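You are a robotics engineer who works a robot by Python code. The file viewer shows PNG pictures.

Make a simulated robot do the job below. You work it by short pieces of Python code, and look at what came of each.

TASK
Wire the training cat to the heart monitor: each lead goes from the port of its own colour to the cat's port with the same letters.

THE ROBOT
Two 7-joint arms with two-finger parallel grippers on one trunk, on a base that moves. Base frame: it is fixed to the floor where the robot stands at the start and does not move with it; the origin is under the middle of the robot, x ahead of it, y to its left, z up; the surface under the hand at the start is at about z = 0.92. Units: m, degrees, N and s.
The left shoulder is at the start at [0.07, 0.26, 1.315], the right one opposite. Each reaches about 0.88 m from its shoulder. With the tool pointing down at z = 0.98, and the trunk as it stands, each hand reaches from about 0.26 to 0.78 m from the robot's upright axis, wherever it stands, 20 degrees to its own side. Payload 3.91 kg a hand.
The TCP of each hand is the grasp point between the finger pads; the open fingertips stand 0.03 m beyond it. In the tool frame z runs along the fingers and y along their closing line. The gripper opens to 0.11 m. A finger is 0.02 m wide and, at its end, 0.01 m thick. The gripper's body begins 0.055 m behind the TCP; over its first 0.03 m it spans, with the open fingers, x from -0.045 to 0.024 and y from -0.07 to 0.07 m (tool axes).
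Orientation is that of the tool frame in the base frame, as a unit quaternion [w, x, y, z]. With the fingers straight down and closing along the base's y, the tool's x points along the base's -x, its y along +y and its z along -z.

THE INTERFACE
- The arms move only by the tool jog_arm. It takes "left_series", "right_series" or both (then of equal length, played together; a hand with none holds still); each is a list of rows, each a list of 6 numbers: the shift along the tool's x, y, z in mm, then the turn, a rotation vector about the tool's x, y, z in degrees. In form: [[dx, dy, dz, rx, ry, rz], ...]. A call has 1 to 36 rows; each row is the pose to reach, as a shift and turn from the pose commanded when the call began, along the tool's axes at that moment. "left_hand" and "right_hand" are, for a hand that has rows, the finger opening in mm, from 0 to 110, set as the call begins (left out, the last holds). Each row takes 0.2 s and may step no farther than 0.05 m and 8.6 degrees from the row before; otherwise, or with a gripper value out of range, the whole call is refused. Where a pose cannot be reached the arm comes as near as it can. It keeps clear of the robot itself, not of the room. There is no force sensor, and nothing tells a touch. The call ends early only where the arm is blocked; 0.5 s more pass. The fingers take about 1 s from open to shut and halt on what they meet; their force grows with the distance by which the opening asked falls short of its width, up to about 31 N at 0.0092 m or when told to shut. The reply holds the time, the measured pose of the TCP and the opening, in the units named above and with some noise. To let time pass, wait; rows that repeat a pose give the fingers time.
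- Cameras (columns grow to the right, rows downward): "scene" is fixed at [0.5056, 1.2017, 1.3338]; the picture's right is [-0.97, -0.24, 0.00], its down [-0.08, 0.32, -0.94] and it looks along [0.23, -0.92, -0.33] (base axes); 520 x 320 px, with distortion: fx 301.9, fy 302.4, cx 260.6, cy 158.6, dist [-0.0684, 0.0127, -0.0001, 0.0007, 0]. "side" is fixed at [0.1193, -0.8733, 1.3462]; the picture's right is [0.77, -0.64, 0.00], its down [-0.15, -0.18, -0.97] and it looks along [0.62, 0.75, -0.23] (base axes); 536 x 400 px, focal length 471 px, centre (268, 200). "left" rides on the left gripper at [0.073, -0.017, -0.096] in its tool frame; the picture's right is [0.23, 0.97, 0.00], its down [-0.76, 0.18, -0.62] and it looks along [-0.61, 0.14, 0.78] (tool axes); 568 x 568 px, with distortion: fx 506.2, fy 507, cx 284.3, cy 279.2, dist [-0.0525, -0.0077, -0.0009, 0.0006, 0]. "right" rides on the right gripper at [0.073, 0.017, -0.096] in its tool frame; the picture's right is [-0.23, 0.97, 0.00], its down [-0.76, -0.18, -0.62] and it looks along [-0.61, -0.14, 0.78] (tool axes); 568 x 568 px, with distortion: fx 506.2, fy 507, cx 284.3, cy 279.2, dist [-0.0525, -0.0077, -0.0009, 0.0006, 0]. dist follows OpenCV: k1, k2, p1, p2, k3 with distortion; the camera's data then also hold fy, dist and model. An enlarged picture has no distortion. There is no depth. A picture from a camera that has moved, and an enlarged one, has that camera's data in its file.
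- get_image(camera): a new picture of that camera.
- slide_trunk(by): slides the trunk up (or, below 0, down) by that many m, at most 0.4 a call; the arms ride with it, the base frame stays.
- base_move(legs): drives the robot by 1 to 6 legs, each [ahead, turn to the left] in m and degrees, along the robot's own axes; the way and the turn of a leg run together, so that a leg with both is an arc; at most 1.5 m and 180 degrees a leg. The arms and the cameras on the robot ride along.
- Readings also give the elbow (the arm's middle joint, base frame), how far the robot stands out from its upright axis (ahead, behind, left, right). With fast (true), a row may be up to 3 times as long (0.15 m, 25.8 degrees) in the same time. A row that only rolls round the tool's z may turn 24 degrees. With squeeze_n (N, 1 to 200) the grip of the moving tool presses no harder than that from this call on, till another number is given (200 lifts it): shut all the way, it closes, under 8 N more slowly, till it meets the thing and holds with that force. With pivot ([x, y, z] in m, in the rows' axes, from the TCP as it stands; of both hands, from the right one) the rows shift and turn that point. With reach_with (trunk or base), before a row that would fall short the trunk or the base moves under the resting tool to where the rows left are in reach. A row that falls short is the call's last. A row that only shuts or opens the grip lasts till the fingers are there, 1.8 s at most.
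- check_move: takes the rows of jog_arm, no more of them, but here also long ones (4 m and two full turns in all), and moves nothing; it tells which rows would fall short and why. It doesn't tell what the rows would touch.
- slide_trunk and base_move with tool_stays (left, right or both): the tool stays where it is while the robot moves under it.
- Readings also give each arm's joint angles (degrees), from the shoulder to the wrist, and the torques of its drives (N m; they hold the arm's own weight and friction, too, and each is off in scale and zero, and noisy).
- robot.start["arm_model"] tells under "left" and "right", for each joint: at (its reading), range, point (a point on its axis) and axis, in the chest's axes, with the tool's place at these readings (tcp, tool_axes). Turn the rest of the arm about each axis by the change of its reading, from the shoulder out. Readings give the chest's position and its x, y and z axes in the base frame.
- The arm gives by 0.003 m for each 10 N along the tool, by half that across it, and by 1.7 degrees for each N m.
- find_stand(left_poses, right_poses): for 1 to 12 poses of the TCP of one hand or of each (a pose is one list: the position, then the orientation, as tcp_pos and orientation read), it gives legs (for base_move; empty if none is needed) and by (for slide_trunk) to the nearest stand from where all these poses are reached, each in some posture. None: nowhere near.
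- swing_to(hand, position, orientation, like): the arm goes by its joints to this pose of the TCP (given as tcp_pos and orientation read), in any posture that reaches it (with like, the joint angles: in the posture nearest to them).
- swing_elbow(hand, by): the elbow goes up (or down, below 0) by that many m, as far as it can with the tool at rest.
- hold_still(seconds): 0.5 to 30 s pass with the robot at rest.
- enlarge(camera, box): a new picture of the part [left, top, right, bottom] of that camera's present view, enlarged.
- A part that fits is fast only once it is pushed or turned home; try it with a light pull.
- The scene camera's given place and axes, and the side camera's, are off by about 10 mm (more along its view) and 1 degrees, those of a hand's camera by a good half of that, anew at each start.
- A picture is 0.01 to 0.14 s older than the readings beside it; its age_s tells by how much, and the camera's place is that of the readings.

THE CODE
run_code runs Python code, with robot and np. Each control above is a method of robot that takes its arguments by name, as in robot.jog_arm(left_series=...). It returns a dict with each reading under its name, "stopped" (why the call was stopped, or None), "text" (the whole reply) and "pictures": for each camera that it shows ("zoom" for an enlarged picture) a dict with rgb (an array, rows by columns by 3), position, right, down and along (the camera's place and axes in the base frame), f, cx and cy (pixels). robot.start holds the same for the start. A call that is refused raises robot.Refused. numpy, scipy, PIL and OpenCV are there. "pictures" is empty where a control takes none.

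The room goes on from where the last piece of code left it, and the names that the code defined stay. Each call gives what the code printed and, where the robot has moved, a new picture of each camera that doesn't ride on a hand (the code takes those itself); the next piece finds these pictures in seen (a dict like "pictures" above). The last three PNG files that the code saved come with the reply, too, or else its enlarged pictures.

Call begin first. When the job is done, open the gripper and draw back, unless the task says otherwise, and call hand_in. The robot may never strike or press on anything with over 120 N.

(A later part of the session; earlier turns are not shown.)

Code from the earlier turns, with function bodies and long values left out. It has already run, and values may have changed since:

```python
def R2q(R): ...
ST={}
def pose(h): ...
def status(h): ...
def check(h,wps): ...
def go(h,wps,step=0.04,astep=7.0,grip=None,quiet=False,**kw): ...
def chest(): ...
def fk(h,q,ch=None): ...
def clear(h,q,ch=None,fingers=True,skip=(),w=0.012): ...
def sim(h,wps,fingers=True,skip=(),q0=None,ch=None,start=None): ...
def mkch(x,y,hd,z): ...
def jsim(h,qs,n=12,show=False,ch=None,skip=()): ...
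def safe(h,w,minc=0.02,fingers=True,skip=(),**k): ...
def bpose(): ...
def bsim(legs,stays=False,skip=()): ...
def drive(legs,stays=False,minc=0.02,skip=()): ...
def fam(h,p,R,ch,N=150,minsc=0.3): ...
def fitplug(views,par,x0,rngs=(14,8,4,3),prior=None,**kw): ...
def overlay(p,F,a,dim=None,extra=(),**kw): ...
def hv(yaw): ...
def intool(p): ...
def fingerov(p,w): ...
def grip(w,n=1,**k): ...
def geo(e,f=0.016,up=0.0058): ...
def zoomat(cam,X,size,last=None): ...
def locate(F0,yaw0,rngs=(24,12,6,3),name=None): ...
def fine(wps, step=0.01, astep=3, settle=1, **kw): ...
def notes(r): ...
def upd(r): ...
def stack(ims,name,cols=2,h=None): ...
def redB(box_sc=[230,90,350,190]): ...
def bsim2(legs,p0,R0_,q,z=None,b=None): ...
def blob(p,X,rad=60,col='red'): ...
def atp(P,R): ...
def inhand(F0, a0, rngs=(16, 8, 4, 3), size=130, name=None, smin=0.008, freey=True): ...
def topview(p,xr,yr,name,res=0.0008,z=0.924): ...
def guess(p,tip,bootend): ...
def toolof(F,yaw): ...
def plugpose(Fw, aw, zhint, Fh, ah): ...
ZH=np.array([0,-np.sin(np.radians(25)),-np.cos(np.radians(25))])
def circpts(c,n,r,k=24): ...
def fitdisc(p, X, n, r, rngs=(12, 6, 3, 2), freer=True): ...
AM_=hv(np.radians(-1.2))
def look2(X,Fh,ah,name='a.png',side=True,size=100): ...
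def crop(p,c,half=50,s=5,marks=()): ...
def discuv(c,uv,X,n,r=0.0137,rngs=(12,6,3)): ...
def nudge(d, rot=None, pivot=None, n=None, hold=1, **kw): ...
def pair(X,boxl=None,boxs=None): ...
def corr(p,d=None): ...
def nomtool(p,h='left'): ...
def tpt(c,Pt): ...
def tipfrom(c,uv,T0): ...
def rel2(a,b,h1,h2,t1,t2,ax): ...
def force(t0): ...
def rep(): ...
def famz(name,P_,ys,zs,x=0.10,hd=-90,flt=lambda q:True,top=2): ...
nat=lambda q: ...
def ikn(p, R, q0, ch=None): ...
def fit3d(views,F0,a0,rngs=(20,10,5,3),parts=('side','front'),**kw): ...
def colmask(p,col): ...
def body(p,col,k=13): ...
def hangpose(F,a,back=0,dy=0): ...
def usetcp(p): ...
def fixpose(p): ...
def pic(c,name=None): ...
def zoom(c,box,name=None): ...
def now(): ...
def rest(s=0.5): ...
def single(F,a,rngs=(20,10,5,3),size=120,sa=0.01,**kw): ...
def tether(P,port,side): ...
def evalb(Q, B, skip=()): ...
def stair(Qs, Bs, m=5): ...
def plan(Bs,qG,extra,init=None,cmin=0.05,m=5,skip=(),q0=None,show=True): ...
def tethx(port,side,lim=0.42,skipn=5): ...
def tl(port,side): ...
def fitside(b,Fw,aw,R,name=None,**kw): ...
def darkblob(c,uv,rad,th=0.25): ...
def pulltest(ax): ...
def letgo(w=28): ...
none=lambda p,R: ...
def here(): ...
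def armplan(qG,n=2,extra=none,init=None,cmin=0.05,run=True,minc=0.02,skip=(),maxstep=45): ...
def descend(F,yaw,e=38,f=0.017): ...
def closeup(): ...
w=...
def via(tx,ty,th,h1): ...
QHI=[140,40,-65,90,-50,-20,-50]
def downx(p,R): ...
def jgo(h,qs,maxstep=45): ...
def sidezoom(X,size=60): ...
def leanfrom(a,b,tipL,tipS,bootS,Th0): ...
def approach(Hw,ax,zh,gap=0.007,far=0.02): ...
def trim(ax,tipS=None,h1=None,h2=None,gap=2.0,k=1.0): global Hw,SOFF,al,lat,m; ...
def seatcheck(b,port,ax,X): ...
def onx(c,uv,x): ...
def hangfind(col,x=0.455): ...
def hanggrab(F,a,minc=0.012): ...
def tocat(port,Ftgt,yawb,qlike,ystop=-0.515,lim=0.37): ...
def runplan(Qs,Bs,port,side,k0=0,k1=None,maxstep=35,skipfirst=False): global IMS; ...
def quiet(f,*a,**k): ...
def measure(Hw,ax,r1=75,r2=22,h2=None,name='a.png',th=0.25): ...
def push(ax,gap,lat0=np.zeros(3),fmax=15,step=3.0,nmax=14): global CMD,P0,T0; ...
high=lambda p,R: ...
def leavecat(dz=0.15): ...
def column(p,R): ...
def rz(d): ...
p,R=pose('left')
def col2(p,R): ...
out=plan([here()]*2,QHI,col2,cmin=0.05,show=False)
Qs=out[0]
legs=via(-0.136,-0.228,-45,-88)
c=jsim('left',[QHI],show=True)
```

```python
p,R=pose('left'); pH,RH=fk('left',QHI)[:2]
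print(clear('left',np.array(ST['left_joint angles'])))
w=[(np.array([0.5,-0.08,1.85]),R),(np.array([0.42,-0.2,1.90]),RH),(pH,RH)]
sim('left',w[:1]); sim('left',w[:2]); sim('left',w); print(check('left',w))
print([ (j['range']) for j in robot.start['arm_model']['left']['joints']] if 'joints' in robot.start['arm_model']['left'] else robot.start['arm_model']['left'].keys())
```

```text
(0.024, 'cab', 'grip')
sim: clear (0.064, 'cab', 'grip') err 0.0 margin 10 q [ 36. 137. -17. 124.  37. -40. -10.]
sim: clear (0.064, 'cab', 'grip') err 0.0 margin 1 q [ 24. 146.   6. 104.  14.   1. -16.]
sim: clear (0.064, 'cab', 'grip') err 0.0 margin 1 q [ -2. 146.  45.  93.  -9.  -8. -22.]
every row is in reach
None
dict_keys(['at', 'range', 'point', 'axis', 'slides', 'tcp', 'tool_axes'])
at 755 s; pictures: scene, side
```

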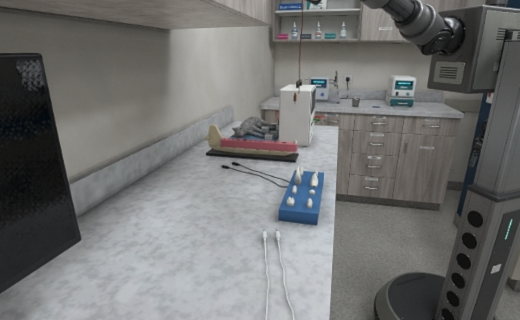

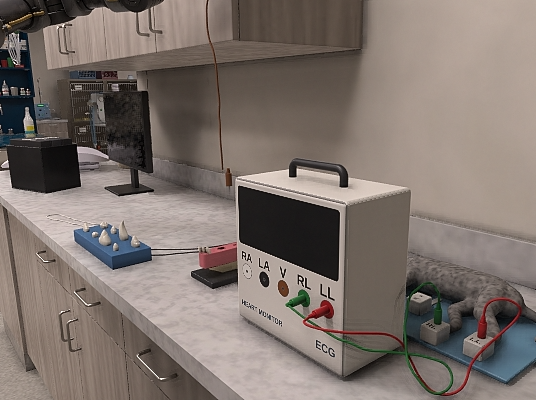

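```python
for tgt in ([0.42,-0.05,1.76],[0.40,0.0,1.76],[0.40,-0.05,1.72]):
    for d in (0,-20):
        print(tgt,d,end=' '); sim('left',[(np.array(tgt),rz(d)@R)])
print(robot.start['arm_model']['left']['range'])
```

```text
[0.42, -0.05, 1.76] 0 sim: clear (0.072, 'cab', 'grip') err 0.0253 margin 1 q [ 64. 114. -12. 143.   0. -45. -12.]
[0.42, -0.05, 1.76] -20 sim: clear (0.064, 'cab', 'grip') err 0.0007 margin 1 q [ 87. 106. -33. 143.   4. -31.  -9.]
[0.4, 0.0, 1.76] 0 sim: clear (0.067, 'cab', 'grip') err 0.031 margin 1 q [ 77. 127. -20. 143.   0. -34.  -1.]
[0.4, 0.0, 1.76] -20 sim: clear (0.06, 'cab', 'grip') err 0.0066 margin 1 q [ 95. 116. -34. 143.   0. -23.   2.]
[0.4, -0.05, 1.72] 0 sim: clear (0.067, 'cab', 'grip') err 0.0651 margin 1 q [ 75. 111. -22. 143.  -0. -38. -16.]
[0.4, -0.05, 1.72] -20 sim: clear (0.06, 'cab', 'grip') err 0.0376 margin 1 q [111. 105. -54. 143.  -0. -24. -11.]
[[-66.0, 170.0], [-23.0, 147.0], [-147.0, 147.0], [2.0, 144.0], [-84.0, 84.0], [-115.0, 115.0], [-172.0, 172.0]]
at 755 s; pictures: none, as the robot has not moved
```

```python
print([np.round(x,2) if np.ndim(x)==1 else np.shape(x) for x in fk('left',QHI)])
ch=mkch(*here())
fam('left',np.array([0.48,-0.1,1.87]),R,ch,N=80,minsc=0.1)
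print()
fam('left',pH,RH,ch,N=80,minsc=0.1)
qa=np.array([36,137,-17,124,37,-40,-10.])
for t in np.linspace(0,1,7):
    q=qa+(np.array(QHI)-qa)*t; print(np.round(q),np.round(fk('left',q)[0],2),clear('left',q))
```

```text
[array([ 0.37, -0.34,  1.92]), (3, 3), (7, 3)]
   (1.06, 21, 0.088, [106.0, 63.0, -16.0, 123.0, -51.0, -45.0, -25.0], [0.57, 0.09, 1.49])
   (1.04, 21, 0.105, [125.0, 74.0, -48.0, 123.0, -35.0, -43.0, -21.0], [0.56, 0.16, 1.5])
   (1.03, 21, 0.127, [-21.0, 103.0, 90.0, 123.0, -24.0, -43.0, -18.0], [0.53, 0.2, 1.52])
   (1.02, 20, 0.238, [33.0, 126.0, 5.0, 124.0, 13.0, -42.0, -9.0], [0.41, 0.29, 1.61])
   (1.02, 20, 0.158, [13.0, 107.0, 46.0, 124.0, -12.0, -42.0, -15.0], [0.5, 0.24, 1.54])
   (0.97, 19, 0.111, [-47.0, 105.0, 121.0, 123.0, -32.0, -43.0, -20.0], [0.55, 0.17, 1.51])
   (0.9, 18, 0.122, [152.0, 77.0, -82.0, 123.0, -26.0, -43.0, -19.0], [0.54, 0.2, 1.52])
   (0.7, 14, 0.264, [116.0, -9.0, 33.0, 123.0, 45.0, -101.0, 156.0], [0.34, -0.25, 1.6])
   (0.28, 6, 0.264, [111.0, 8.0, 12.0, 122.0, 78.0, -104.0, 150.0], [0.42, -0.21, 1.57])

   (1.57, 31, 0.17, [138.0, 39.0, -60.0, 90.0, -53.0, -21.0, -52.0], [0.49, -0.0, 1.65])
   (0.75, 15, 0.189, [125.0, 29.0, -31.0, 87.0, -69.0, -33.0, -63.0], [0.48, -0.08, 1.63])
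   (0.45, 9, 0.192, [-27.0, 138.0, 91.0, 92.0, -37.0, -14.0, -41.0], [0.47, 0.06, 1.68])
   (0.42, 8, 0.359, [119.0, -15.0, 14.0, 86.0, 73.0, -100.0, 114.0], [0.28, -0.25, 1.62])
   (0.27, 5, 0.22, [165.0, 41.0, -109.0, 93.0, -26.0, -11.0, -33.0], [0.44, 0.09, 1.7])
   (0.16, 3, 0.258, [-5.0, 144.0, 52.0, 93.0, -14.0, -9.0, -25.0], [0.4, 0.12, 1.73])
[ 36. 137. -17. 124.  37. -40. -10.] [ 0.5  -0.08  1.85] (0.181, 'cab', 'grip')
[ 53. 121. -25. 118.  22. -37. -17.] [ 0.6  -0.    1.82] (0.094, 'cab', 'grip')
[ 71. 105. -33. 113.   8. -33. -23.] [ 0.68 -0.01  1.78] (0.024, 'cab', 'grip')
[ 88.  88. -41. 107.  -6. -30. -30.] [ 0.7  -0.09  1.77] (0.01, 'cab', 'grip')
[105.  72. -49. 101. -21. -27. -37.] [ 0.65 -0.21  1.81] (0.08, 'cab', 'grip')
[123.  56. -57.  96. -36. -23. -43.] [ 0.53 -0.3   1.87] (0.106, 'cab', 'upper')
[140.  40. -65.  90. -50. -20. -50.] [ 0.37 -0.34  1.92] (0.173, 'cab', 'upper')
at 755 s; pictures: none, as the robot has not moved
```

```python
print(safe('left',[(np.array([0.49,-0.09,1.86]),R)],minc=0.02,step=0.015))
qa=np.array(ST['left_joint angles'])
def path(qa,qb,ch=None,n=9):
    return np.array([fk('left',qa+(np.array(qb)-qa)*t,ch)[0] for t in np.linspace(0,1,n)])
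chH=mkch(-0.136,-0.228,-45,1.42)
for qb in ([106,63,-16,123,-51,-45,-25],[125,74,-48,123,-35,-43,-21],[140,40,-65,90,-50,-20,-50],[120,50,-60,135,-40,-60,-20],[100,50,-70,135,-30,-80,-20],[60,50,-98,124,-18,-100,-21]):
    print(qb); print(np.round(path(qa,qb,chH,6),2).tolist())
```

```text
sim: clear (0.058, 'cab', 'grip') err 0.0 margin 8 q [ 34. 139. -14. 124.  35. -42.  -7.]
left p [ 0.4889 -0.0904  1.8606] z [ 0.306 -0.548  0.778] x [0.472 0.797 0.376] w 0.0114 q [35.8, 132.7, -8.3, 124.2, 27.1, -41.1, -8.9] elbow [0.3773, 0.3018, 1.6351] t 760.4
True
[106, 63, -16, 123, -51, -45, -25]
[[0.41, -0.16, 1.87], [0.45, -0.09, 1.85], [0.47, -0.07, 1.83], [0.48, -0.09, 1.83], [0.46, -0.13, 1.84], [0.4, -0.18, 1.88]]
[125, 74, -48, 123, -35, -43, -21]
[[0.41, -0.16, 1.87], [0.45, -0.07, 1.85], [0.48, -0.04, 1.82], [0.49, -0.07, 1.81], [0.47, -0.12, 1.84], [0.41, -0.18, 1.88]]
[140, 40, -65, 90, -50, -20, -50]
[[0.41, -0.16, 1.87], [0.51, -0.05, 1.83], [0.59, -0.07, 1.79], [0.6, -0.19, 1.81], [0.51, -0.33, 1.87], [0.36, -0.43, 1.93]]
[120, 50, -60, 135, -40, -60, -20]
[[0.41, -0.16, 1.87], [0.48, -0.09, 1.81], [0.52, -0.12, 1.75], [0.51, -0.22, 1.73], [0.43, -0.33, 1.75], [0.3, -0.41, 1.77]]
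[100, 50, -70, 135, -30, -80, -20]
[[0.41, -0.16, 1.87], [0.51, -0.1, 1.78], [0.57, -0.14, 1.68], [0.57, -0.24, 1.62], [0.52, -0.36, 1.59], [0.42, -0.46, 1.6]]
[60, 50, -98, 124, -18, -100, -21]
[[0.41, -0.16, 1.87], [0.58, -0.1, 1.71], [0.66, -0.13, 1.5], [0.65, -0.21, 1.3], [0.56, -0.29, 1.17], [0.46, -0.36, 1.09]]
at 760 s; pictures: scene, side
```

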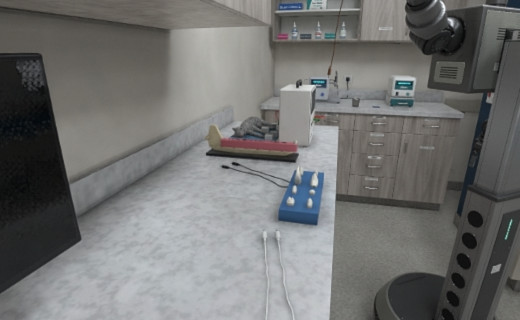

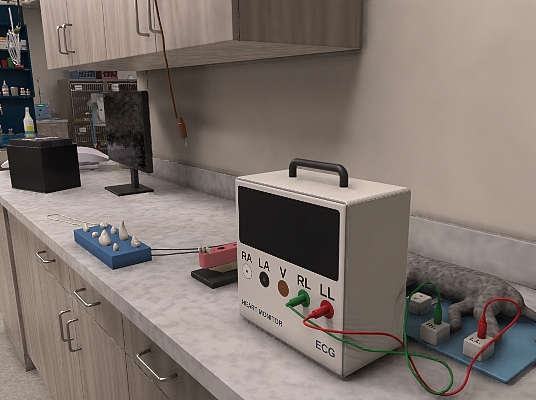

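```python
qb=[110,60,-25,120,-50,-42,-27]
c=jsim('left',[qb])
if c>0.05:
    ok=jgo('left',[qb],200); print(ok)
    c=jsim('left',[QHI]); print(np.round(path(np.array(ST['left_joint angles']),QHI,None,6),2).tolist())
    if ok and c>0.05: print(jgo('left',[QHI],20))
```

```text
jsim (0.089, 'cab', 'upper') self 0.266 lo [ 0.17 -0.19  1.35] hi [0.64 0.4  1.91]
deviates [110.  60. -25. 120. -50. -42. -27.]
left p [ 0.4636 -0.1608  1.8703] z [ 0.249 -0.652  0.716] x [0.488 0.723 0.489] w 0.0114 q [24.9, 137.7, 2.3, 120.6, 22.4, -39.5, -4.2] elbow [0.3737, 0.2625, 1.678] t 764.9
False
jsim (0.001, 'cab', 'grip') self 0.229 lo [ 0.17 -0.37  1.35] hi [0.74 0.39 1.98]
[[0.46, -0.16, 1.87], [0.61, -0.02, 1.85], [0.7, -0.03, 1.78], [0.69, -0.15, 1.79], [0.57, -0.28, 1.86], [0.37, -0.34, 1.92]]
at 765 s; pictures: scene, side
```

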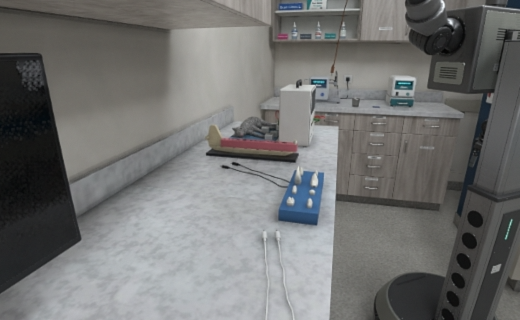

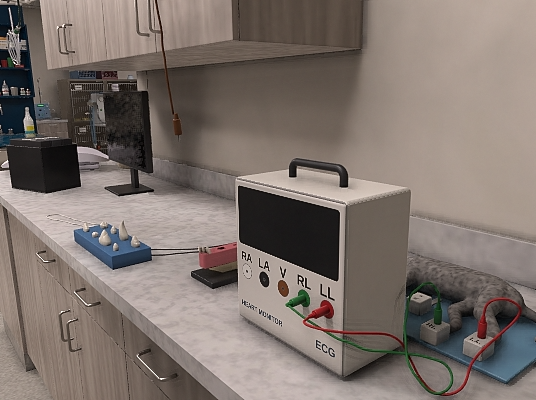

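```python
pb,Rb=fk('left',qb)[:2]
try:
    r=robot.swing_to(hand='left',position=pb.tolist(),orientation=list(map(float,R2q(Rb))),like=[float(x) for x in qb]); upd(r)
    print(r['text'][:1500])
except robot.Refused as ex: print('refused',ex)
status('left')
```

```text
time: 769.2
left_tcp_pos: [0.4649, -0.1567, 1.8671]
left_orientation: [0.78, 0.368, -0.077, 0.501]
left_gripper_width: 0.0114
left_joint angles: [25.8, 140.6, -2.4, 120.8, 27.1, -39.3, -3.6]
left_joint torques: [1.81, 5.49, 4.83, -4.97, 1.41, -0.11, -0.28]
left_elbow: [0.356, 0.2645, 1.6866]
right_tcp_pos: [-0.2543, -0.4194, 0.8662]
right_orientation: [0.055, 0.39, 0.904, -0.165]
right_gripper_width: 0.1098
right_joint angles: [-35.2, 18.1, -0.1, 121.7, 0.3, -71.5, -0.2]
right_joint torques: [-3.1, 4.29, 2.99, 6.69, 0.33, 0.0, 0.05]
right_elbow: [-0.4407, -0.1184, 1.0987]
trunk travel left (down, up): [-0.922, 0.018]
robot x, y, heading: [-0.0576, -0.0194, -59.1]
stands out: [0.42, 0.284, 0.58, 0.443]
chest position: [-0.0581, -0.0187, 1.4101]
chest axes: [[0.5131, -0.8583, 0.0001], [0.8583, 0.5131, -0.0003], [0.0002, 0.0003, 1.0]]
left p [ 0.4649 -0.1567  1.8671] z [ 0.248 -0.651  0.718] x [0.487 0.724 0.488] w 0.0114 q [25.8, 140.6, -2.4, 120.8, 27.1, -39.3, -3.6] elbow [0.356, 0.2645, 1.6866] t 769.2
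at 769 s; pictures: scene, side
```

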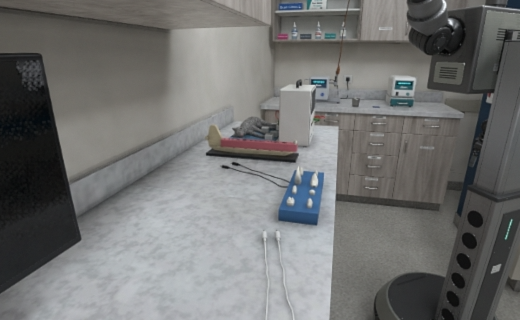

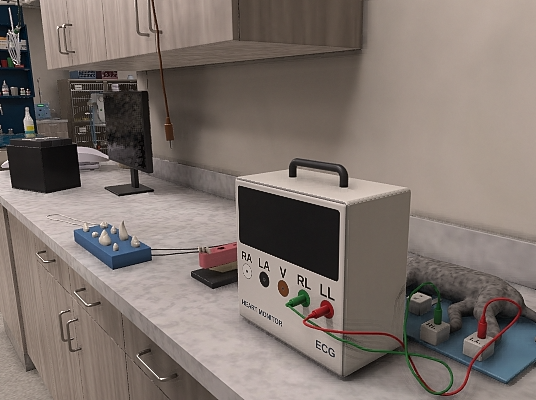

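```python
legs=via(-0.136,-0.228,-45,-85)
print(drive(legs))
rest(6)
Fh=np.array([0.005,0,0.040]); ah=np.array([np.sin(np.radians(40)),0,np.cos(np.radians(40))])
PG=plugpose(np.array([0.50,-0.37,1.07]),AM_,ZH,Fh,ah)
qG=ikn(*PG,[60,50,-98,124,-18,-100,-21]); print(qG)
def downm(p,R):
    return np.r_[np.maximum(0,p[:,0]-0.39)*(p[:,2]>1.22)/0.02,np.maximum(0,0.25-p[:,0])/0.02,np.maximum(0,np.diff(p[:,2]))/0.01]
qq=qG[0] if isinstance(qG,tuple) else qG
out=plan([here()]*4,qq,downm,init=[[35,115,-30,138,10,-10,-5],[50,70,-60,140,0,-30,-10],[58,50,-90,135,-10,-70,-15]],cmin=0.05)
Qs=out[0]; print(np.round(Qs))
```

```text
legs [[0.0, -25.9], [0.316, 0.0], [0.0, 40.0], [-0.15, 0.0]]
bsim (0.04, 'rear', 'upper', 'R', -45) end [ -0.136  -0.228 -45.   ] err 0 q [ 26. 141.  -2. 121.  27. -39.  -4.]
base [ -0.1363  -0.2227 -45.7   ] [-0.1357, -0.2233, 1.4105]
left p [ 0.406  -0.2331  1.8678] z [ 0.395 -0.579  0.714] x [0.306 0.815 0.492] w 0.0114 q [25.7, 140.5, -2.2, 120.8, 26.9, -39.2, -3.6] elbow [0.2011, 0.1518, 1.6878] t 778.7
True
[ 43.8158  53.5958 -76.5498 125.2162   5.9691 -91.0731 -58.0352]
cost 5.99 clear 0.026 plugs self 0.226
   [ -0.14  -0.22 -45.7    1.41] [ 59. 105.  -8. 132.  22. -11.  -8.] [ 0.28 -0.15  1.82] z [-0.1 -0.6  0.8] x [0.6 0.5 0.5]
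   [ -0.14  -0.22 -45.7    1.41] [ 59. 105.  -8. 132.  22. -11.  -8.] [ 0.28 -0.15  1.82] z [-0.1 -0.6  0.8] x [0.6 0.5 0.5]
   [ -0.14  -0.22 -45.7    1.41] [ 63.  60. -41. 132.   8. -13. -17.] [ 0.35 -0.42  1.61] z [-0.1 -0.8  0.6] x [ 1.  -0.   0.2]
   [ -0.14  -0.22 -45.7    1.41] [ 63.  60. -41. 132.   8. -13. -17.] [ 0.35 -0.42  1.61] z [-0.1 -0.8  0.6] x [ 1.  -0.   0.2]
   [ -0.14  -0.22 -45.7    1.41] [ 53.  52. -69. 132.   2. -54. -32.] [ 0.38 -0.5   1.26] z [ 0.3 -0.9 -0.2] x [0.9 0.3 0.2]
   [ -0.14  -0.22 -45.7    1.41] [ 53.  52. -69. 132.   2. -54. -32.] [ 0.38 -0.5   1.26] z [ 0.3 -0.9 -0.2] x [0.9 0.3 0.2]
   [ -0.14  -0.22 -45.7    1.41] [ 44.  54. -77. 125.   6. -91. -58.] [ 0.47 -0.36  1.09] z [ 0.8 -0.3 -0.6] x [0.6 0.3 0.7]
[[ 26. 140.  -2. 121.  27. -39.  -4.]
 [ 59. 105.  -8. 132.  22. -11.  -8.]
 [ 63.  60. -41. 132.   8. -13. -17.]
 [ 53.  52. -69. 132.   2. -54. -32.]
 [ 44.  54. -77. 125.   6. -91. -58.]]
at 785 s; pictures: scene, side
```

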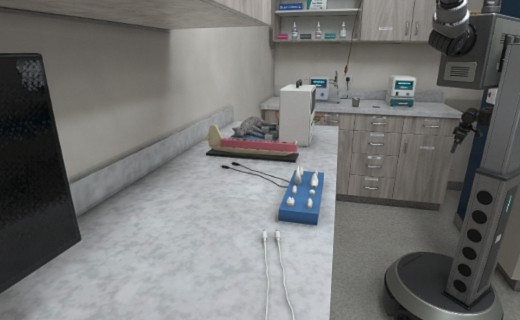

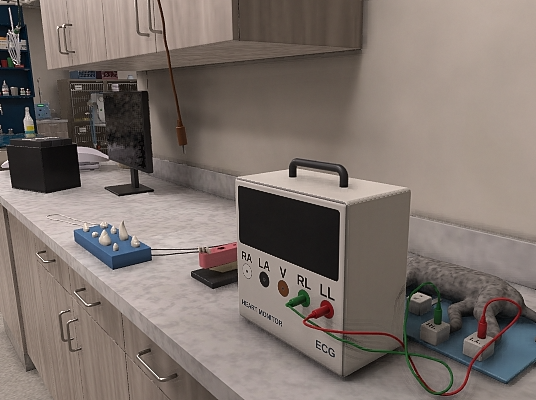

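```python
rest(8)
def runq(Qs,maxstep=200,minc=0.02):
    for q in Qs:
        c=quiet(jsim,'left',[q])
        if c<minc: print('LOW CLEARANCE',c,np.round(q)); return False
        if not jgo('left',[q],maxstep): return False
    return True
print(runq(Qs[1:4]))
```

```text
left p [ 0.4041 -0.2332  1.8678] z [ 0.394 -0.578  0.715] x [0.306 0.816 0.491] w 0.0114 q [25.7, 140.5, -2.2, 120.8, 26.9, -39.2, -3.6] elbow [0.203, 0.1499, 1.6847] t 795.4
base [ -0.1363  -0.2227 -45.7   ]
Traceback (most recent call last):
  File "code165", line 8, in <module>
    print(runq(Qs[1:4]))
          ~~~~^^^^^^^^^
  File "code165", line 6, in runq
    if not jgo('left',[q],maxstep): return False
           ~~~^^^^^^^^^^^^^^^^^^^^
  File "code116", line 7, in jgo
    r=upd(robot.swing_to(hand=h,position=[float(v) for v in p],orientation=R2q(R),like=[float(v) for v in q]))
          ~~~~~~~~~~~~~~^^^^^^^^^^^^^^^^^^^^^^^^^^^^^^^^^^^^^^^^^^^^^^^^^^^^^^^^^^^^^^^^^^^^^^^^^^^^^^^^^^^^^
Refused: it found no way there; nothing moved
at 796 s; pictures: scene, side
```

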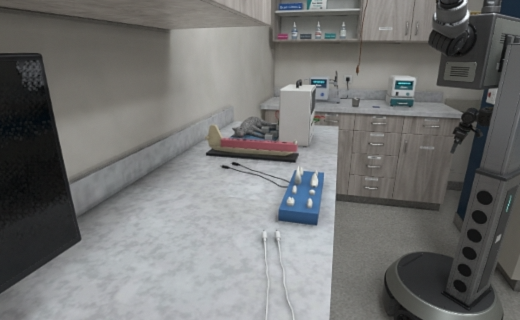

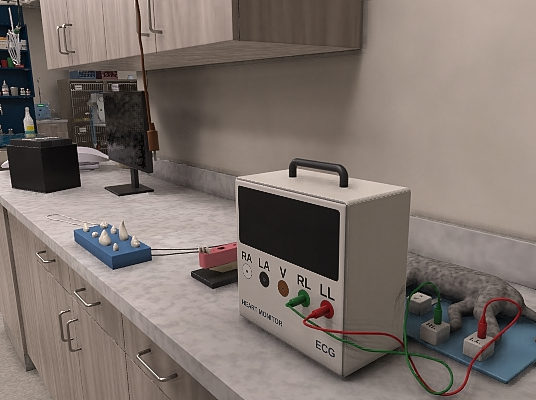

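```python
qa=np.array(ST['left_joint angles'])
for qb in (Qs[2],Qs[3],[70,50,-40,125,0,10,-17],[70,40,-45,120,0,10,-17],[80,40,-45,115,0,20,-17]):
    print(np.round(qb),np.round(path(qa,qb,None,7),2).tolist()); jsim('left',[qb])
w=[fk('left',q)[:2] for q in Qs[1:4]]
sim('left',w[:1]); sim('left',w[:2]); sim('left',w)
print(check('left',w))
```

```text
[ 63.  60. -41. 132.   8. -13. -17.] [[0.4, -0.23, 1.87], [0.46, -0.19, 1.82], [0.5, -0.19, 1.75], [0.52, -0.22, 1.69], [0.5, -0.28, 1.64], [0.44, -0.35, 1.62], [0.35, -0.41, 1.61]]
jsim (0.195, 'cab', 'grip') self 0.241 lo [ 0.05 -0.45  1.27] hi [0.57 0.27 1.9 ]
[ 53.  52. -69. 132.   2. -54. -32.] [[0.4, -0.23, 1.87], [0.52, -0.17, 1.78], [0.59, -0.17, 1.65], [0.62, -0.22, 1.52], [0.59, -0.31, 1.4], [0.51, -0.41, 1.31], [0.38, -0.5, 1.26]]
jsim (0.113, 'mon', 'grip') self 0.218 lo [ 0.05 -0.54  1.2 ] hi [0.65 0.27 1.9 ]
[ 70  50 -40 125   0  10 -17] [[0.4, -0.23, 1.87], [0.46, -0.19, 1.82], [0.5, -0.19, 1.75], [0.51, -0.23, 1.7], [0.47, -0.31, 1.66], [0.39, -0.38, 1.64], [0.28, -0.43, 1.63]]
jsim (0.16, 'mon', 'upper') self 0.241 lo [ 0.05 -0.47  1.28] hi [0.58 0.27 1.9 ]
[ 70  40 -45 120   0  10 -17] [[0.4, -0.23, 1.87], [0.48, -0.18, 1.81], [0.53, -0.19, 1.74], [0.54, -0.25, 1.67], [0.49, -0.34, 1.63], [0.4, -0.43, 1.61], [0.26, -0.49, 1.61]]
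jsim (0.124, 'mon', 'upper') self 0.241 lo [ 0.05 -0.53  1.26] hi [0.6  0.27 1.9 ]
[ 80  40 -45 115   0  20 -17] [[0.4, -0.23, 1.87], [0.47, -0.17, 1.82], [0.52, -0.17, 1.76], [0.52, -0.23, 1.71], [0.48, -0.32, 1.68], [0.38, -0.41, 1.68], [0.24, -0.46, 1.68]]
jsim (0.158, 'mon', 'upper') self 0.241 lo [ 0.05 -0.49  1.29] hi [0.6  0.28 1.9 ]
sim: clear (0.323, 'cab', 'grip') err 0.0 margin 12 q [ 51. 118. -16. 132.  42. -11.  -8.]
sim: clear (0.233, 'cab', 'upper') err 0.0 margin 3 q [-39. 130.  21. 132.  74. -13. -16.]
sim: clear (0.159, 'mon', 'grip') err 0.0206 margin 1 q [-65. 146.  20. 132.  52. -52. -15.]
left hand would fall short: row 10 (row 10: joint 1, 2 at its end (1 is at the shoulder); short by 0.056 m and 9.0 degrees; another posture of the arm reaches the last pose; with reach_with the robot looks for a place from which the rows are in reach)
None
at 798 s; pictures: scene, side
```

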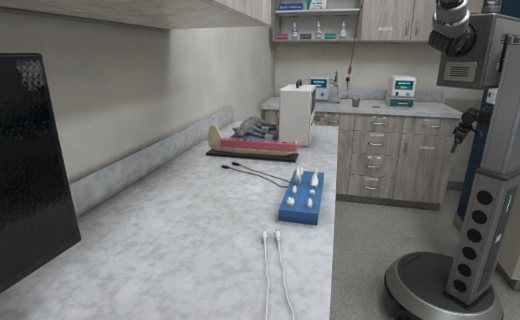

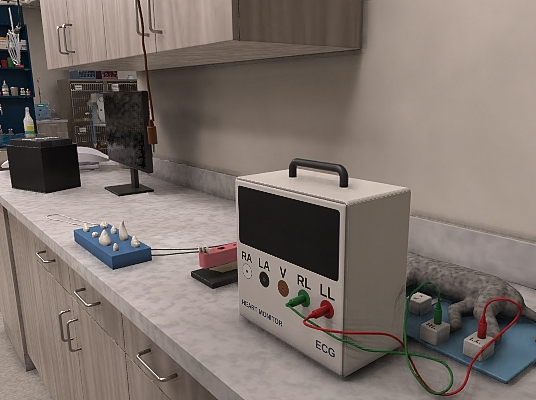

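```python
print(drive([[-0.12,0]]))
rest(3)
qb=[70,50,-42,122,0,-15,-17]
print(np.round(path(qa,qb,None,7),2).tolist())
try: print(runq([qb]))
except robot.Refused as ex: print(ex)
```

```text
legs [[-0.12, 0.0]]
bsim (0.029, 'rear', 'upper', 'R', -46) end [ -0.22   -0.137 -45.7  ] err 0 q [ 26. 140.  -2. 121.  27. -39.  -4.]
base [ -0.2207  -0.1328 -45.7   ] [-0.2236, -0.1321, 1.4093]
left p [ 0.317  -0.1426  1.8687] z [ 0.392 -0.575  0.718] x [0.303 0.818 0.49 ] w 0.0114 q [25.7, 140.5, -2.2, 120.8, 26.9, -39.2, -3.5] elbow [0.1182, 0.2351, 1.6845] t 802.4
True
[[0.32, -0.15, 1.87], [0.39, -0.09, 1.82], [0.45, -0.08, 1.76], [0.47, -0.12, 1.69], [0.46, -0.2, 1.65], [0.4, -0.3, 1.63], [0.3, -0.39, 1.63]]

left p [ 0.3195 -0.1457  1.8672] z [ 0.393 -0.576  0.716] x [0.304 0.817 0.49 ] w 0.0114 q [25.7, 140.5, -2.2, 120.8, 26.9, -39.2, -3.6] elbow [0.1182, 0.2351, 1.6845] t 805.5
base [ -0.2205  -0.1329 -45.7   ]
it found no way there; nothing moved
at 806 s; pictures: scene, side
```

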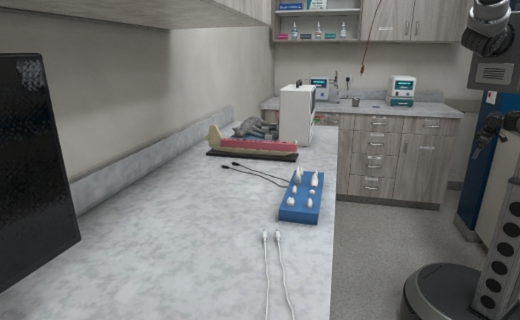

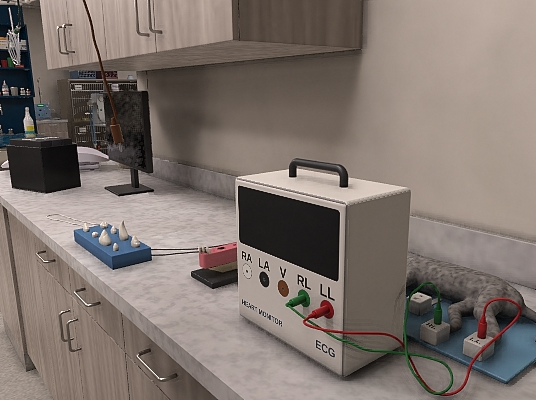

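```python
r=upd(robot.swing_elbow(hand='left',by=-0.1)); print(r['stopped']); status('left')
qa=np.array(ST['left_joint angles'])
# self-motion / jog along a pure shoulder path
for q2 in (120,100,80,60,45):
    q=qa.copy(); q[1]=q2; p_,R_=fk('left',q)[:2]; print(q2,np.round(p_,2),np.round(R_[:,2],2),clear('left',q))
```

```text
None
left p [ 0.3195 -0.146   1.8673] z [ 0.393 -0.576  0.716] x [0.304 0.817 0.49 ] w 0.0114 q [12.2, 115.3, 38.3, 121.1, -5.6, -38.2, -13.5] elbow [0.2423, 0.2424, 1.5908] t 809.9
120 [ 0.3  -0.17  1.88] [ 0.36 -0.61  0.7 ] (0.411, 'cab', 'grip')
100 [ 0.39 -0.09  1.82] [ 0.5  -0.47  0.73] (0.311, 'cab', 'grip')
80 [ 0.48 -0.03  1.73] [ 0.64 -0.34  0.69] (0.218, 'cab', 'grip')
60 [ 0.54 -0.    1.61] [ 0.78 -0.24  0.58] (0.152, 'cab', 'grip')
45 [ 0.57 -0.01  1.51] [ 0.86 -0.19  0.47] (0.125, 'cab', 'grip')
at 810 s; pictures: scene, side
```

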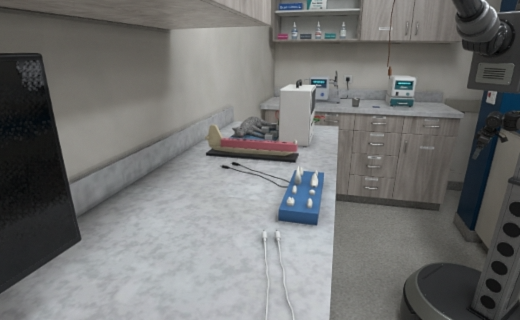

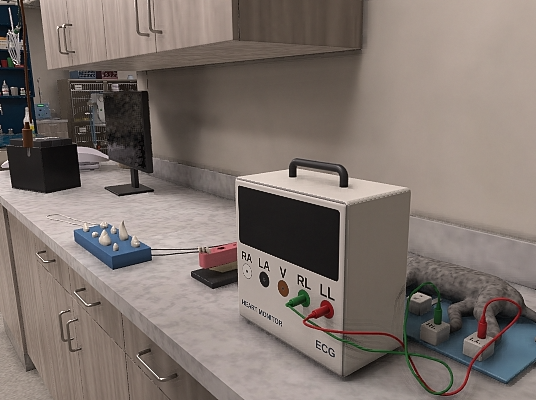

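```python
from scipy.optimize import least_squares
def pathdev(P):
    d=P[-1]-P[0]; L=np.linalg.norm(d); u=d/L
    s=np.clip((P-P[0])@u,0,L); return np.linalg.norm(P-P[0]-s[:,None]*u,axis=1)
def f(q):
    P=path(qa,q,None,9)
    return np.r_[(q-np.array([55,55,-40,128,0,-35,-15]))/np.array([40,5,30,8,40,30,40]),pathdev(P)/0.05,np.maximum(0,P[:,0]-0.42)/0.02,np.maximum(0,np.diff(P[:,2]))/0.005]
s=least_squares(f,np.array([55,55,-40,128,0,-35,-15.]),diff_step=1e-3); qb=s.x
P=path(qa,qb,None,9); print(np.round(qb),np.round(P,2).tolist(),pathdev(P).max())
try: print(runq([qb]))
except robot.Refused as ex: print(ex)
```

```text
[ 65.  56.  -1. 126.  33. -33. -15.] [[0.32, -0.15, 1.87], [0.33, -0.09, 1.87], [0.34, -0.05, 1.86], [0.35, -0.01, 1.85], [0.36, 0.01, 1.84], [0.36, 0.03, 1.83], [0.36, 0.04, 1.82], [0.36, 0.03, 1.82], [0.35, 0.03, 1.82]] 0.02354784344477629

left p [ 0.3195 -0.146   1.8673] z [ 0.393 -0.576  0.716] x [0.304 0.817 0.49 ] w 0.0114 q [12.2, 115.3, 38.3, 121.1, -5.6, -38.2, -13.5] elbow [0.2423, 0.2424, 1.5908] t 809.9
base [ -0.2205  -0.1329 -45.7   ]
it found no way there; nothing moved
at 813 s; pictures: scene, side
```

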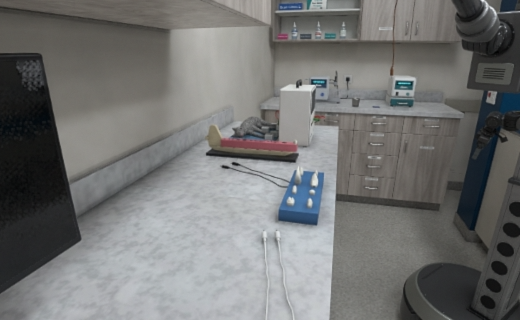

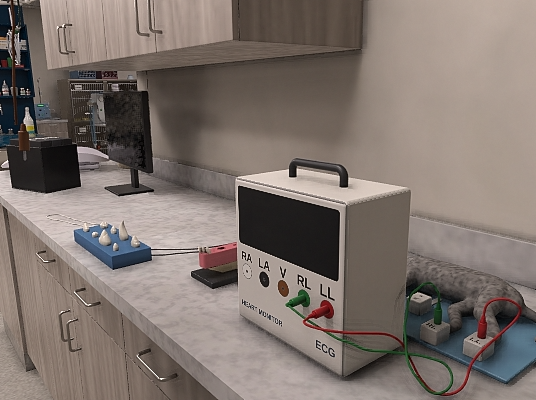

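```python
def trysw(q):
    pb,Rb=fk('left',np.array(q,float))[:2]
    try:
        r=robot.swing_to(hand='left',position=pb.tolist(),orientation=list(map(float,R2q(Rb))),like=[float(x) for x in q]); upd(r); status('left'); return True
    except robot.Refused as ex: print(np.round(q),'refused',ex); return False
qa=np.array(ST['left_joint angles'])
trysw(qa+np.array([0,-4,0,0,0,0,0]))
pic('left','l.png')
```

```text
left p [ 0.3396 -0.1285  1.8601] z [ 0.421 -0.549  0.722] x [0.34  0.834 0.436] w 0.0114 q [12.9, 111.7, 37.3, 121.0, -5.3, -38.2, -13.2] elbow [0.2517, 0.2456, 1.57] t 816.6
at 817 s; pictures: scene, side, l.png
```

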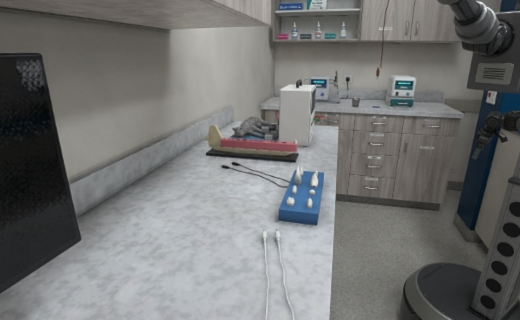

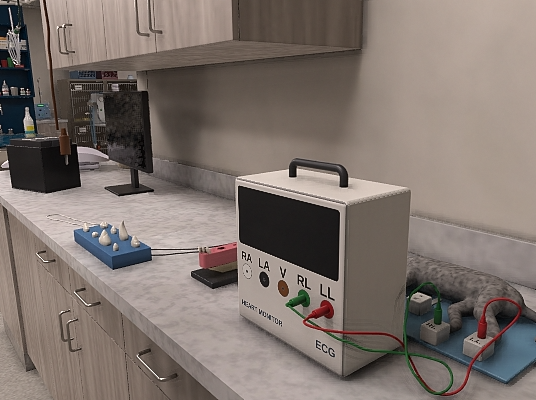

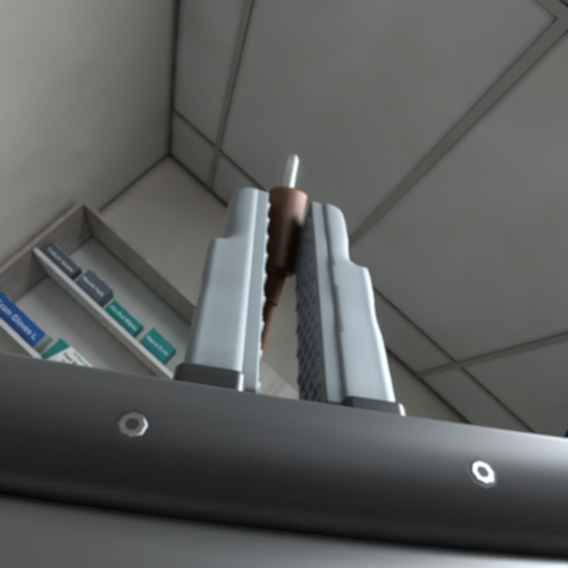

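```python
qb=np.array([65,56,-8,128,25,-30,-15.])
for i in range(7):
    qa=np.array(ST['left_joint angles']); d=qb-qa; m=np.abs(d).max()
    if m<4: break
    q=qa+d*min(1,14/m)
    if not trysw(q): break
    if np.abs(np.array(ST['left_joint angles'])-q).max()>20: print('dev',np.round(q)); break
```

```text
left p [ 0.3654 -0.0567  1.8361] z [ 0.413 -0.421  0.808] x [0.485 0.852 0.197] w 0.0114 q [34.6, 126.3, -14.3, 122.4, 38.8, -38.1, -4.7] elbow [0.1669, 0.2858, 1.6079] t 822.2
dev [ 26.  98.  26. 123.   2. -36. -14.]
at 822 s; pictures: scene, side
```

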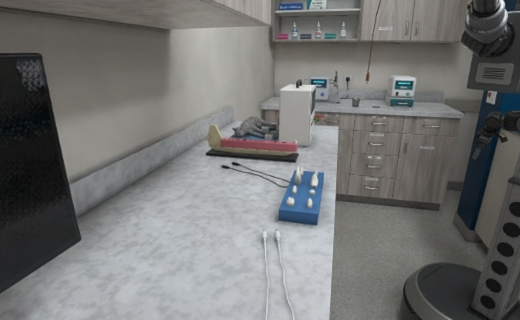

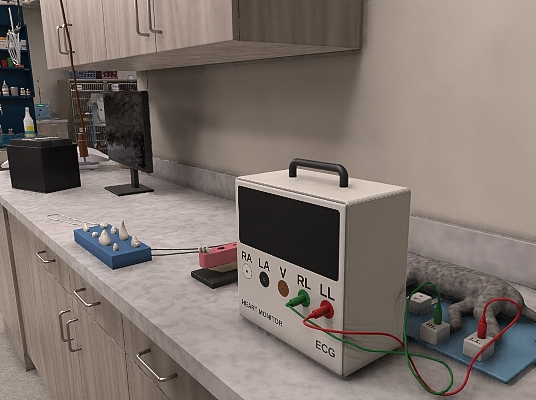

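```python
LO=np.array([r[0] for r in robot.start['arm_model']['left']['range']]);HI=np.array([r[1] for r in robot.start['arm_model']['left']['range']])
def singm(Q):
    Q=np.radians(np.atleast_2d(Q)); c2=np.cos(Q[:,1]); s3=np.sin(Q[:,2]); s6=np.sin(Q[:,5]); c5=np.cos(Q[:,4])
    return np.c_[np.hypot(c2,s3),np.hypot(c2,s6),np.hypot(s6,c5)]
def plan2(qG,init,extra,ch=None,q0=None,m=6,free_end=False):
    q0=np.array(ST['left_joint angles'],float) if q0 is None else np.array(q0,float)
    ch=chest() if ch is None else ch
    k=len(init)
    def build(x):
        Qs=np.vstack([q0,x.reshape(k,7),qG]); t=np.linspace(0,1,m,endpoint=False)[:,None]
        return Qs,np.vstack([Qs[i]+(Qs[i+1]-Qs[i])*t for i in range(k+1)]+[Qs[-1:]])
    def f(x):
        Qs,Q=build(x); P=np.array([fk('left',q,ch)[0] for q in Q])
        dv=np.concatenate([np.maximum(0,pathdev(P[i*m:i*m+m+1])-0.1)/0.02 for i in range(k+1)])
        return np.r_[np.diff(Qs,axis=0).ravel()/60,np.maximum(0,np.array([0.75,0.6,0.6])-singm(Q)).ravel()/0.08,extra(P,None),dv,np.maximum(0,Qs-(HI-10)).ravel()/3,np.maximum(0,(LO+10)-Qs).ravel()/3]
    s=least_squares(f,np.array(init,float).ravel(),diff_step=1e-3,max_nfev=40)
    Qs,Q=build(s.x); P=np.array([fk('left',q,ch)[0] for q in Q])
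    print('cost',round(s.cost,2),'sing',singm(Q).min(0).round(2),'xmax',P[:,0].max().round(2))
    for q in Qs: print('  ',np.round(q),np.round(fk('left',q,ch)[0],2))
    return Qs
def lowm(p,R):
    return np.r_[np.maximum(0,p[:,0]-0.42)/0.02,np.maximum(0,0.2-p[:,0])/0.02,np.maximum(0,np.diff(p[:,2])-0.004)/0.01]
qE=np.array([55,50,-75,130,0,-58,-32.]); print(fk('left',qE)[0])
Qs=plan2(qE,[[80,125,-55,132,30,-40,-10],[90,90,-65,134,10,-40,-15],[75,60,-70,134,0,-40,-20]],lowm)
jsim('left',list(Qs[1:]))
```

```text
[ 0.2932 -0.4173  1.2159]
cost 1.93 sing [0.64 0.6  0.99] xmax 0.42
   [ 35. 126. -14. 122.  39. -38.  -5.] [ 0.37 -0.06  1.84]
   [ 53. 137. -46. 130.  34. -36. -12.] [0.41 0.04 1.73]
   [ 68. 103. -46. 134.  27. -35. -18.] [ 0.4  -0.09  1.69]
   [ 67.  72. -56. 134.  15. -41. -25.] [ 0.39 -0.3   1.54]
   [ 55.  50. -75. 130.   0. -58. -32.] [ 0.29 -0.42  1.22]
jsim (0.222, 'mon', 'grip') self 0.215 lo [-0.04 -0.45  1.17] hi [0.46 0.41 1.87]
at 822 s; pictures: none, as the robot has not moved
```

```python
rest(4)
for q in Qs[1:]:
    if not trysw(q): break
    if np.abs(np.array(ST['left_joint angles'])-q).max()>20: print('dev',np.round(q)); break
```

```text
left p [0.4077 0.0401 1.7326] z [ 0.695 -0.362  0.622] x [0.193 0.926 0.323] w 0.0114 q [54.8, 135.9, -44.8, 130.7, 30.7, -35.8, -11.2] elbow [0.0756, 0.332, 1.5777] t 830.4
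left p [ 0.4049 -0.0852  1.6936] z [ 0.498 -0.526  0.69 ] x [0.614 0.775 0.149] w 0.0114 q [41.7, 111.3, -33.4, 134.1, 44.6, -34.6, -19.2] elbow [0.2279, 0.2955, 1.5219] t 832.0
dev [ 68. 103. -46. 134.  27. -35. -18.]
at 832 s; pictures: scene, side
```

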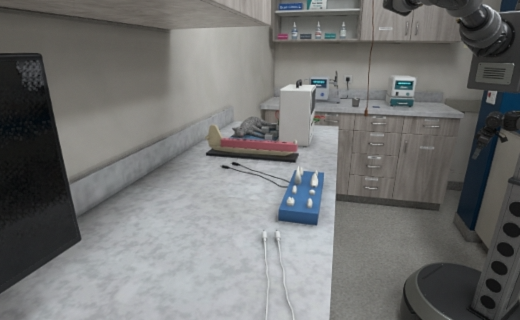

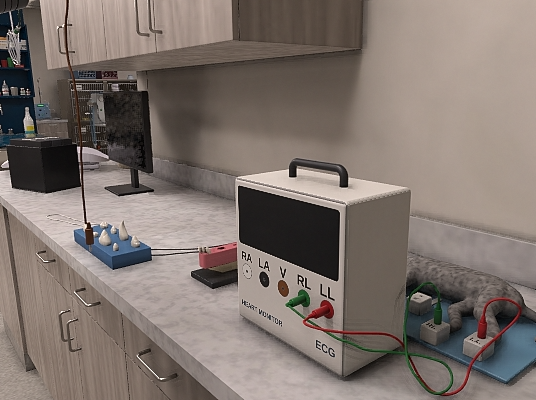

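```python
qa=np.array(ST['left_joint angles'])
def dense(Qs,n=4,ch=None):
    out=[]
    for a_,b_ in zip(Qs[:-1],Qs[1:]):
        for t in np.linspace(0,1,n+1)[1:]: out.append(tuple(fk('left',np.array(a_)+(np.array(b_)-np.array(a_))*t,ch)[:2]))
    return out
W=dense([qa,[50,85,-55,135,25,-42,-22],[55,62,-68,134,10,-50,-27],qE])
for i in range(1,len(W)+1):
    print(np.round(W[i-1][0],2),end=' '); sim('left',W[:i])
print(check('left',W))
```

```text
[ 0.44 -0.11  1.64] sim: clear (0.265, 'cab', 'grip') err 0.0 margin 10 q [ 38. 107. -36. 134.  44. -36. -20.]
[ 0.46 -0.14  1.57] sim: clear (0.252, 'cab', 'grip') err 0.0 margin 9 q [ 34. 100. -36. 135.  39. -38. -21.]
[ 0.46 -0.18  1.51] sim: clear (0.252, 'cab', 'grip') err 0.0 margin 9 q [ 33.  92. -35. 135.  31. -40. -21.]
[ 0.45 -0.22  1.46] sim: clear (0.242, 'mon', 'grip') err 0.0 margin 9 q [ 34.  83. -36. 135.  21. -42. -22.]
[ 0.44 -0.26  1.42] sim: clear (0.223, 'mon', 'grip') err 0.0 margin 9 q [ 36.  76. -39. 135.  15. -44. -23.]
[ 0.42 -0.3   1.38] sim: clear (0.207, 'mon', 'grip') err 0.0 margin 9 q [ 38.  70. -42. 134.   9. -46. -24.]
[ 0.39 -0.33  1.35] sim: clear (0.204, 'mon', 'grip') err 0.0 margin 9 q [ 40.  64. -45. 134.   3. -48. -25.]
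[ 0.35 -0.37  1.31] sim: clear (0.204, 'mon', 'grip') err 0.0 margin 9 q [ 42.  58. -49. 134.  -2. -50. -26.]
[ 0.34 -0.38  1.29] sim: clear (0.204, 'mon', 'grip') err 0.0 margin 9 q [ 43.  55. -51. 133.  -4. -52. -28.]
[ 0.33 -0.39  1.26] sim: clear (0.204, 'mon', 'grip') err 0.0 margin 9 q [ 43.  52. -53. 132.  -7. -54. -30.]
[ 0.31 -0.41  1.24] sim: clear (0.204, 'mon', 'grip') err 0.0 margin 9 q [ 43.  50. -55. 131.  -9. -56. -31.]
[ 0.29 -0.42  1.22] sim: clear (0.204, 'mon', 'grip') err 0.0 margin 9 q [ 44.  47. -58. 130. -11. -58. -33.]
every row is in reach
None
at 835 s; pictures: scene, side
```

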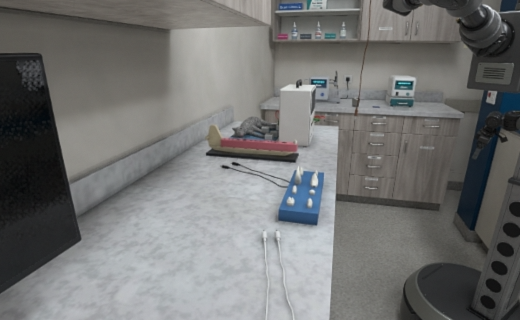

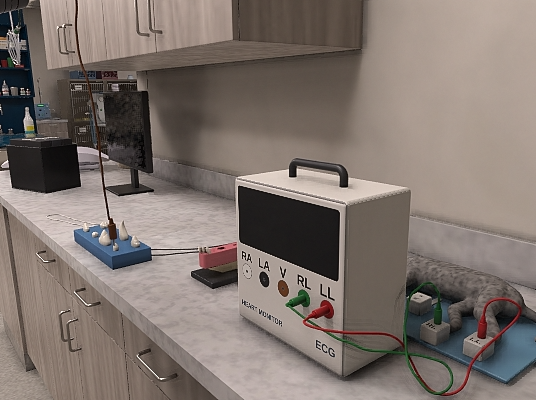

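```python
W2=[(np.array([min(p_[0],0.39),p_[1]-max(0,p_[0]-0.39)*0.8,p_[2]]),R_) for p_,R_ in W]
for i in (1,3,5,8,12): sim('left',W2[:i])
check('left',W2)
go('left',W2[:5],step=0.02,astep=4)
```

```text
sim: clear (0.3, 'cab', 'grip') err 0.0 margin 2 q [ 41.  92. -24. 142.  30. -50. -30.]
sim: clear (0.232, 'teeth', 'upper') err 0.0104 margin 1 q [ 33.  60. -11. 143.   0. -59. -31.]
sim: clear (0.215, 'teeth', 'upper') err 0.0104 margin 1 q [ 30.  55. -20. 140.  -3. -57. -31.]
sim: clear (0.204, 'mon', 'grip') err 0.0104 margin 1 q [ 33.  52. -32. 134. -15. -50. -26.]
sim: clear (0.204, 'mon', 'grip') err 0.0104 margin 1 q [ 34.  41. -42. 130. -22. -58. -35.]
left hand would fall short: row 2, 3, 4 (row 2: joint 4 at its end (1 is at the shoulder); short by 0.03 m and 3.0 degrees; another posture of the arm reaches the last pose; with reach_with the robot looks for a place from which the rows are in reach)
  >> left hand out of reach, approached as far as the arm can: row 8 (row 8: joint 4 at its end (1 is at the shoulder); short by 0.01 m and 1.0 degrees)
short by 0.21805380101567137 time: 840.0
left_tcp_pos: [0.3907, -0.1775, 1.5967]
left_orientation: [0.783, 0.46, 0.174, 0.38]
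left_gripper_width: 0.0114
left_joint angles: [31.4, 72.9, 0.1, 143.7, 0.1, -55.6, -23.5]
left_joint torques: [6.56, 7.81, 6.21, -1.44, 1.79, 0.48, -0.24]
left_elbow: [0.3296, 0.1883, 1.3284]
left hand out of reach, approached as far as the arm can: row 8 (row 8: joint 4 at its end (1 is at the shoulder); short by 0.01 m and 1.0 degrees)
right_tcp_pos: [-0.3155, -0.5714, 0.866]
right_orientation: [0.074, 0.281, 0.944, -0.158]
right_gripper_width: 0.1098
right_joint angles: [-35.2, 18.0, 0.3, 121.9, -0.3, -71.7, 0.0]
right_joint torques: [-3.12, 4.28, 2.96, 6.74, 0.25, 0.04, 0.06]
right_elbow: [-0.5688, -0.3151, 1.0988]
left joints allow a turn about the tool's z of: [160.0, -200.0]
trunk travel left (down, up): [-0.921, 0.019]
robot x, y, heading: [-0.2205, -0.1329, -45.7]
stands out: [0.494, 0.284, 0.702, 0.444]
chest position: [-0.2207, -0.1339, 1.41]
chest axes: [[0.7004, -0.7138, 0.0001], [0.7138, 0.7004, -0.0001], [-0.0001, 0.0001, 1.0]]
left p [ 0.3907 -0.1775  1.5967] z [ 0.622 -0.588  0.516] x [0.65  0.756 0.077] w 0.0114 q [31.4, 72.9, 0.1, 143.7, 0.1, -55.6, -23.5] elbow [0.3296, 0.1883, 1.3284] t 840.0
at 840 s; pictures: scene, side
```

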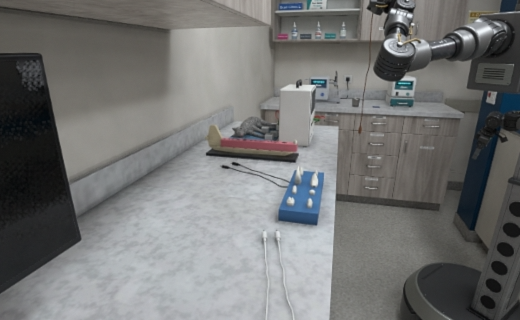

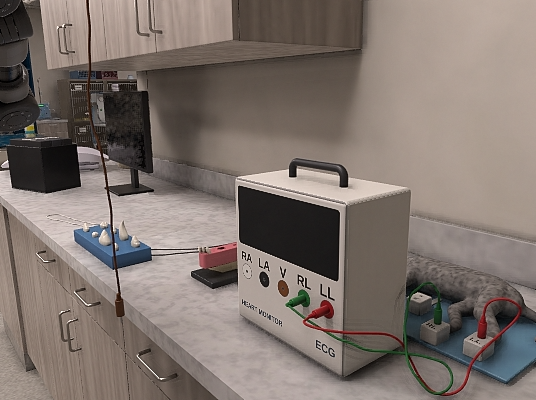

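```python
qa=np.array(ST['left_joint angles'])
W=dense([qa,[42,52,-20,133,0,-45,-25],[48,45,-50,130,0,-50,-28],qE],3)
for i in range(1,len(W)+1):
    print(np.round(W[i-1][0],2),end=' '); sim('left',W[:i])
print(check('left',W))
```

```text
[ 0.41 -0.21  1.57] sim: clear (0.251, 'teeth', 'upper') err 0.0 margin 4 q [ 35.  65.  -6. 140.  -1. -52. -24.]
[ 0.41 -0.26  1.54] sim: clear (0.23, 'teeth', 'upper') err 0.0 margin 4 q [ 38.  58. -11. 137.  -2. -49. -24.]
[ 0.4  -0.31  1.52] sim: clear (0.226, 'teeth', 'upper') err 0.0 margin 4 q [ 41.  50. -17. 133.  -3. -45. -25.]
[ 0.38 -0.36  1.47] sim: clear (0.226, 'teeth', 'upper') err 0.0 margin 4 q [ 41.  46. -23. 132.  -7. -47. -26.]
[ 0.35 -0.4   1.41] sim: clear (0.226, 'teeth', 'upper') err 0.0 margin 4 q [ 41.  42. -29. 131. -10. -48. -27.]
[ 0.31 -0.44  1.35] sim: clear (0.226, 'teeth', 'upper') err 0.0 margin 4 q [ 40.  38. -34. 130. -13. -50. -29.]
[ 0.3  -0.44  1.31] sim: clear (0.226, 'teeth', 'upper') err 0.0 margin 4 q [ 38.  39. -37. 130. -16. -53. -31.]
[ 0.3  -0.43  1.26] sim: clear (0.226, 'teeth', 'upper') err 0.0 margin 4 q [ 37.  40. -40. 130. -19. -55. -33.]
[ 0.29 -0.42  1.21] sim: clear (0.223, 'teeth', 'upper') err 0.0 margin 4 q [ 35.  42. -43. 130. -22. -58. -35.]
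every row is in reach
None
at 842 s; pictures: scene, side
```

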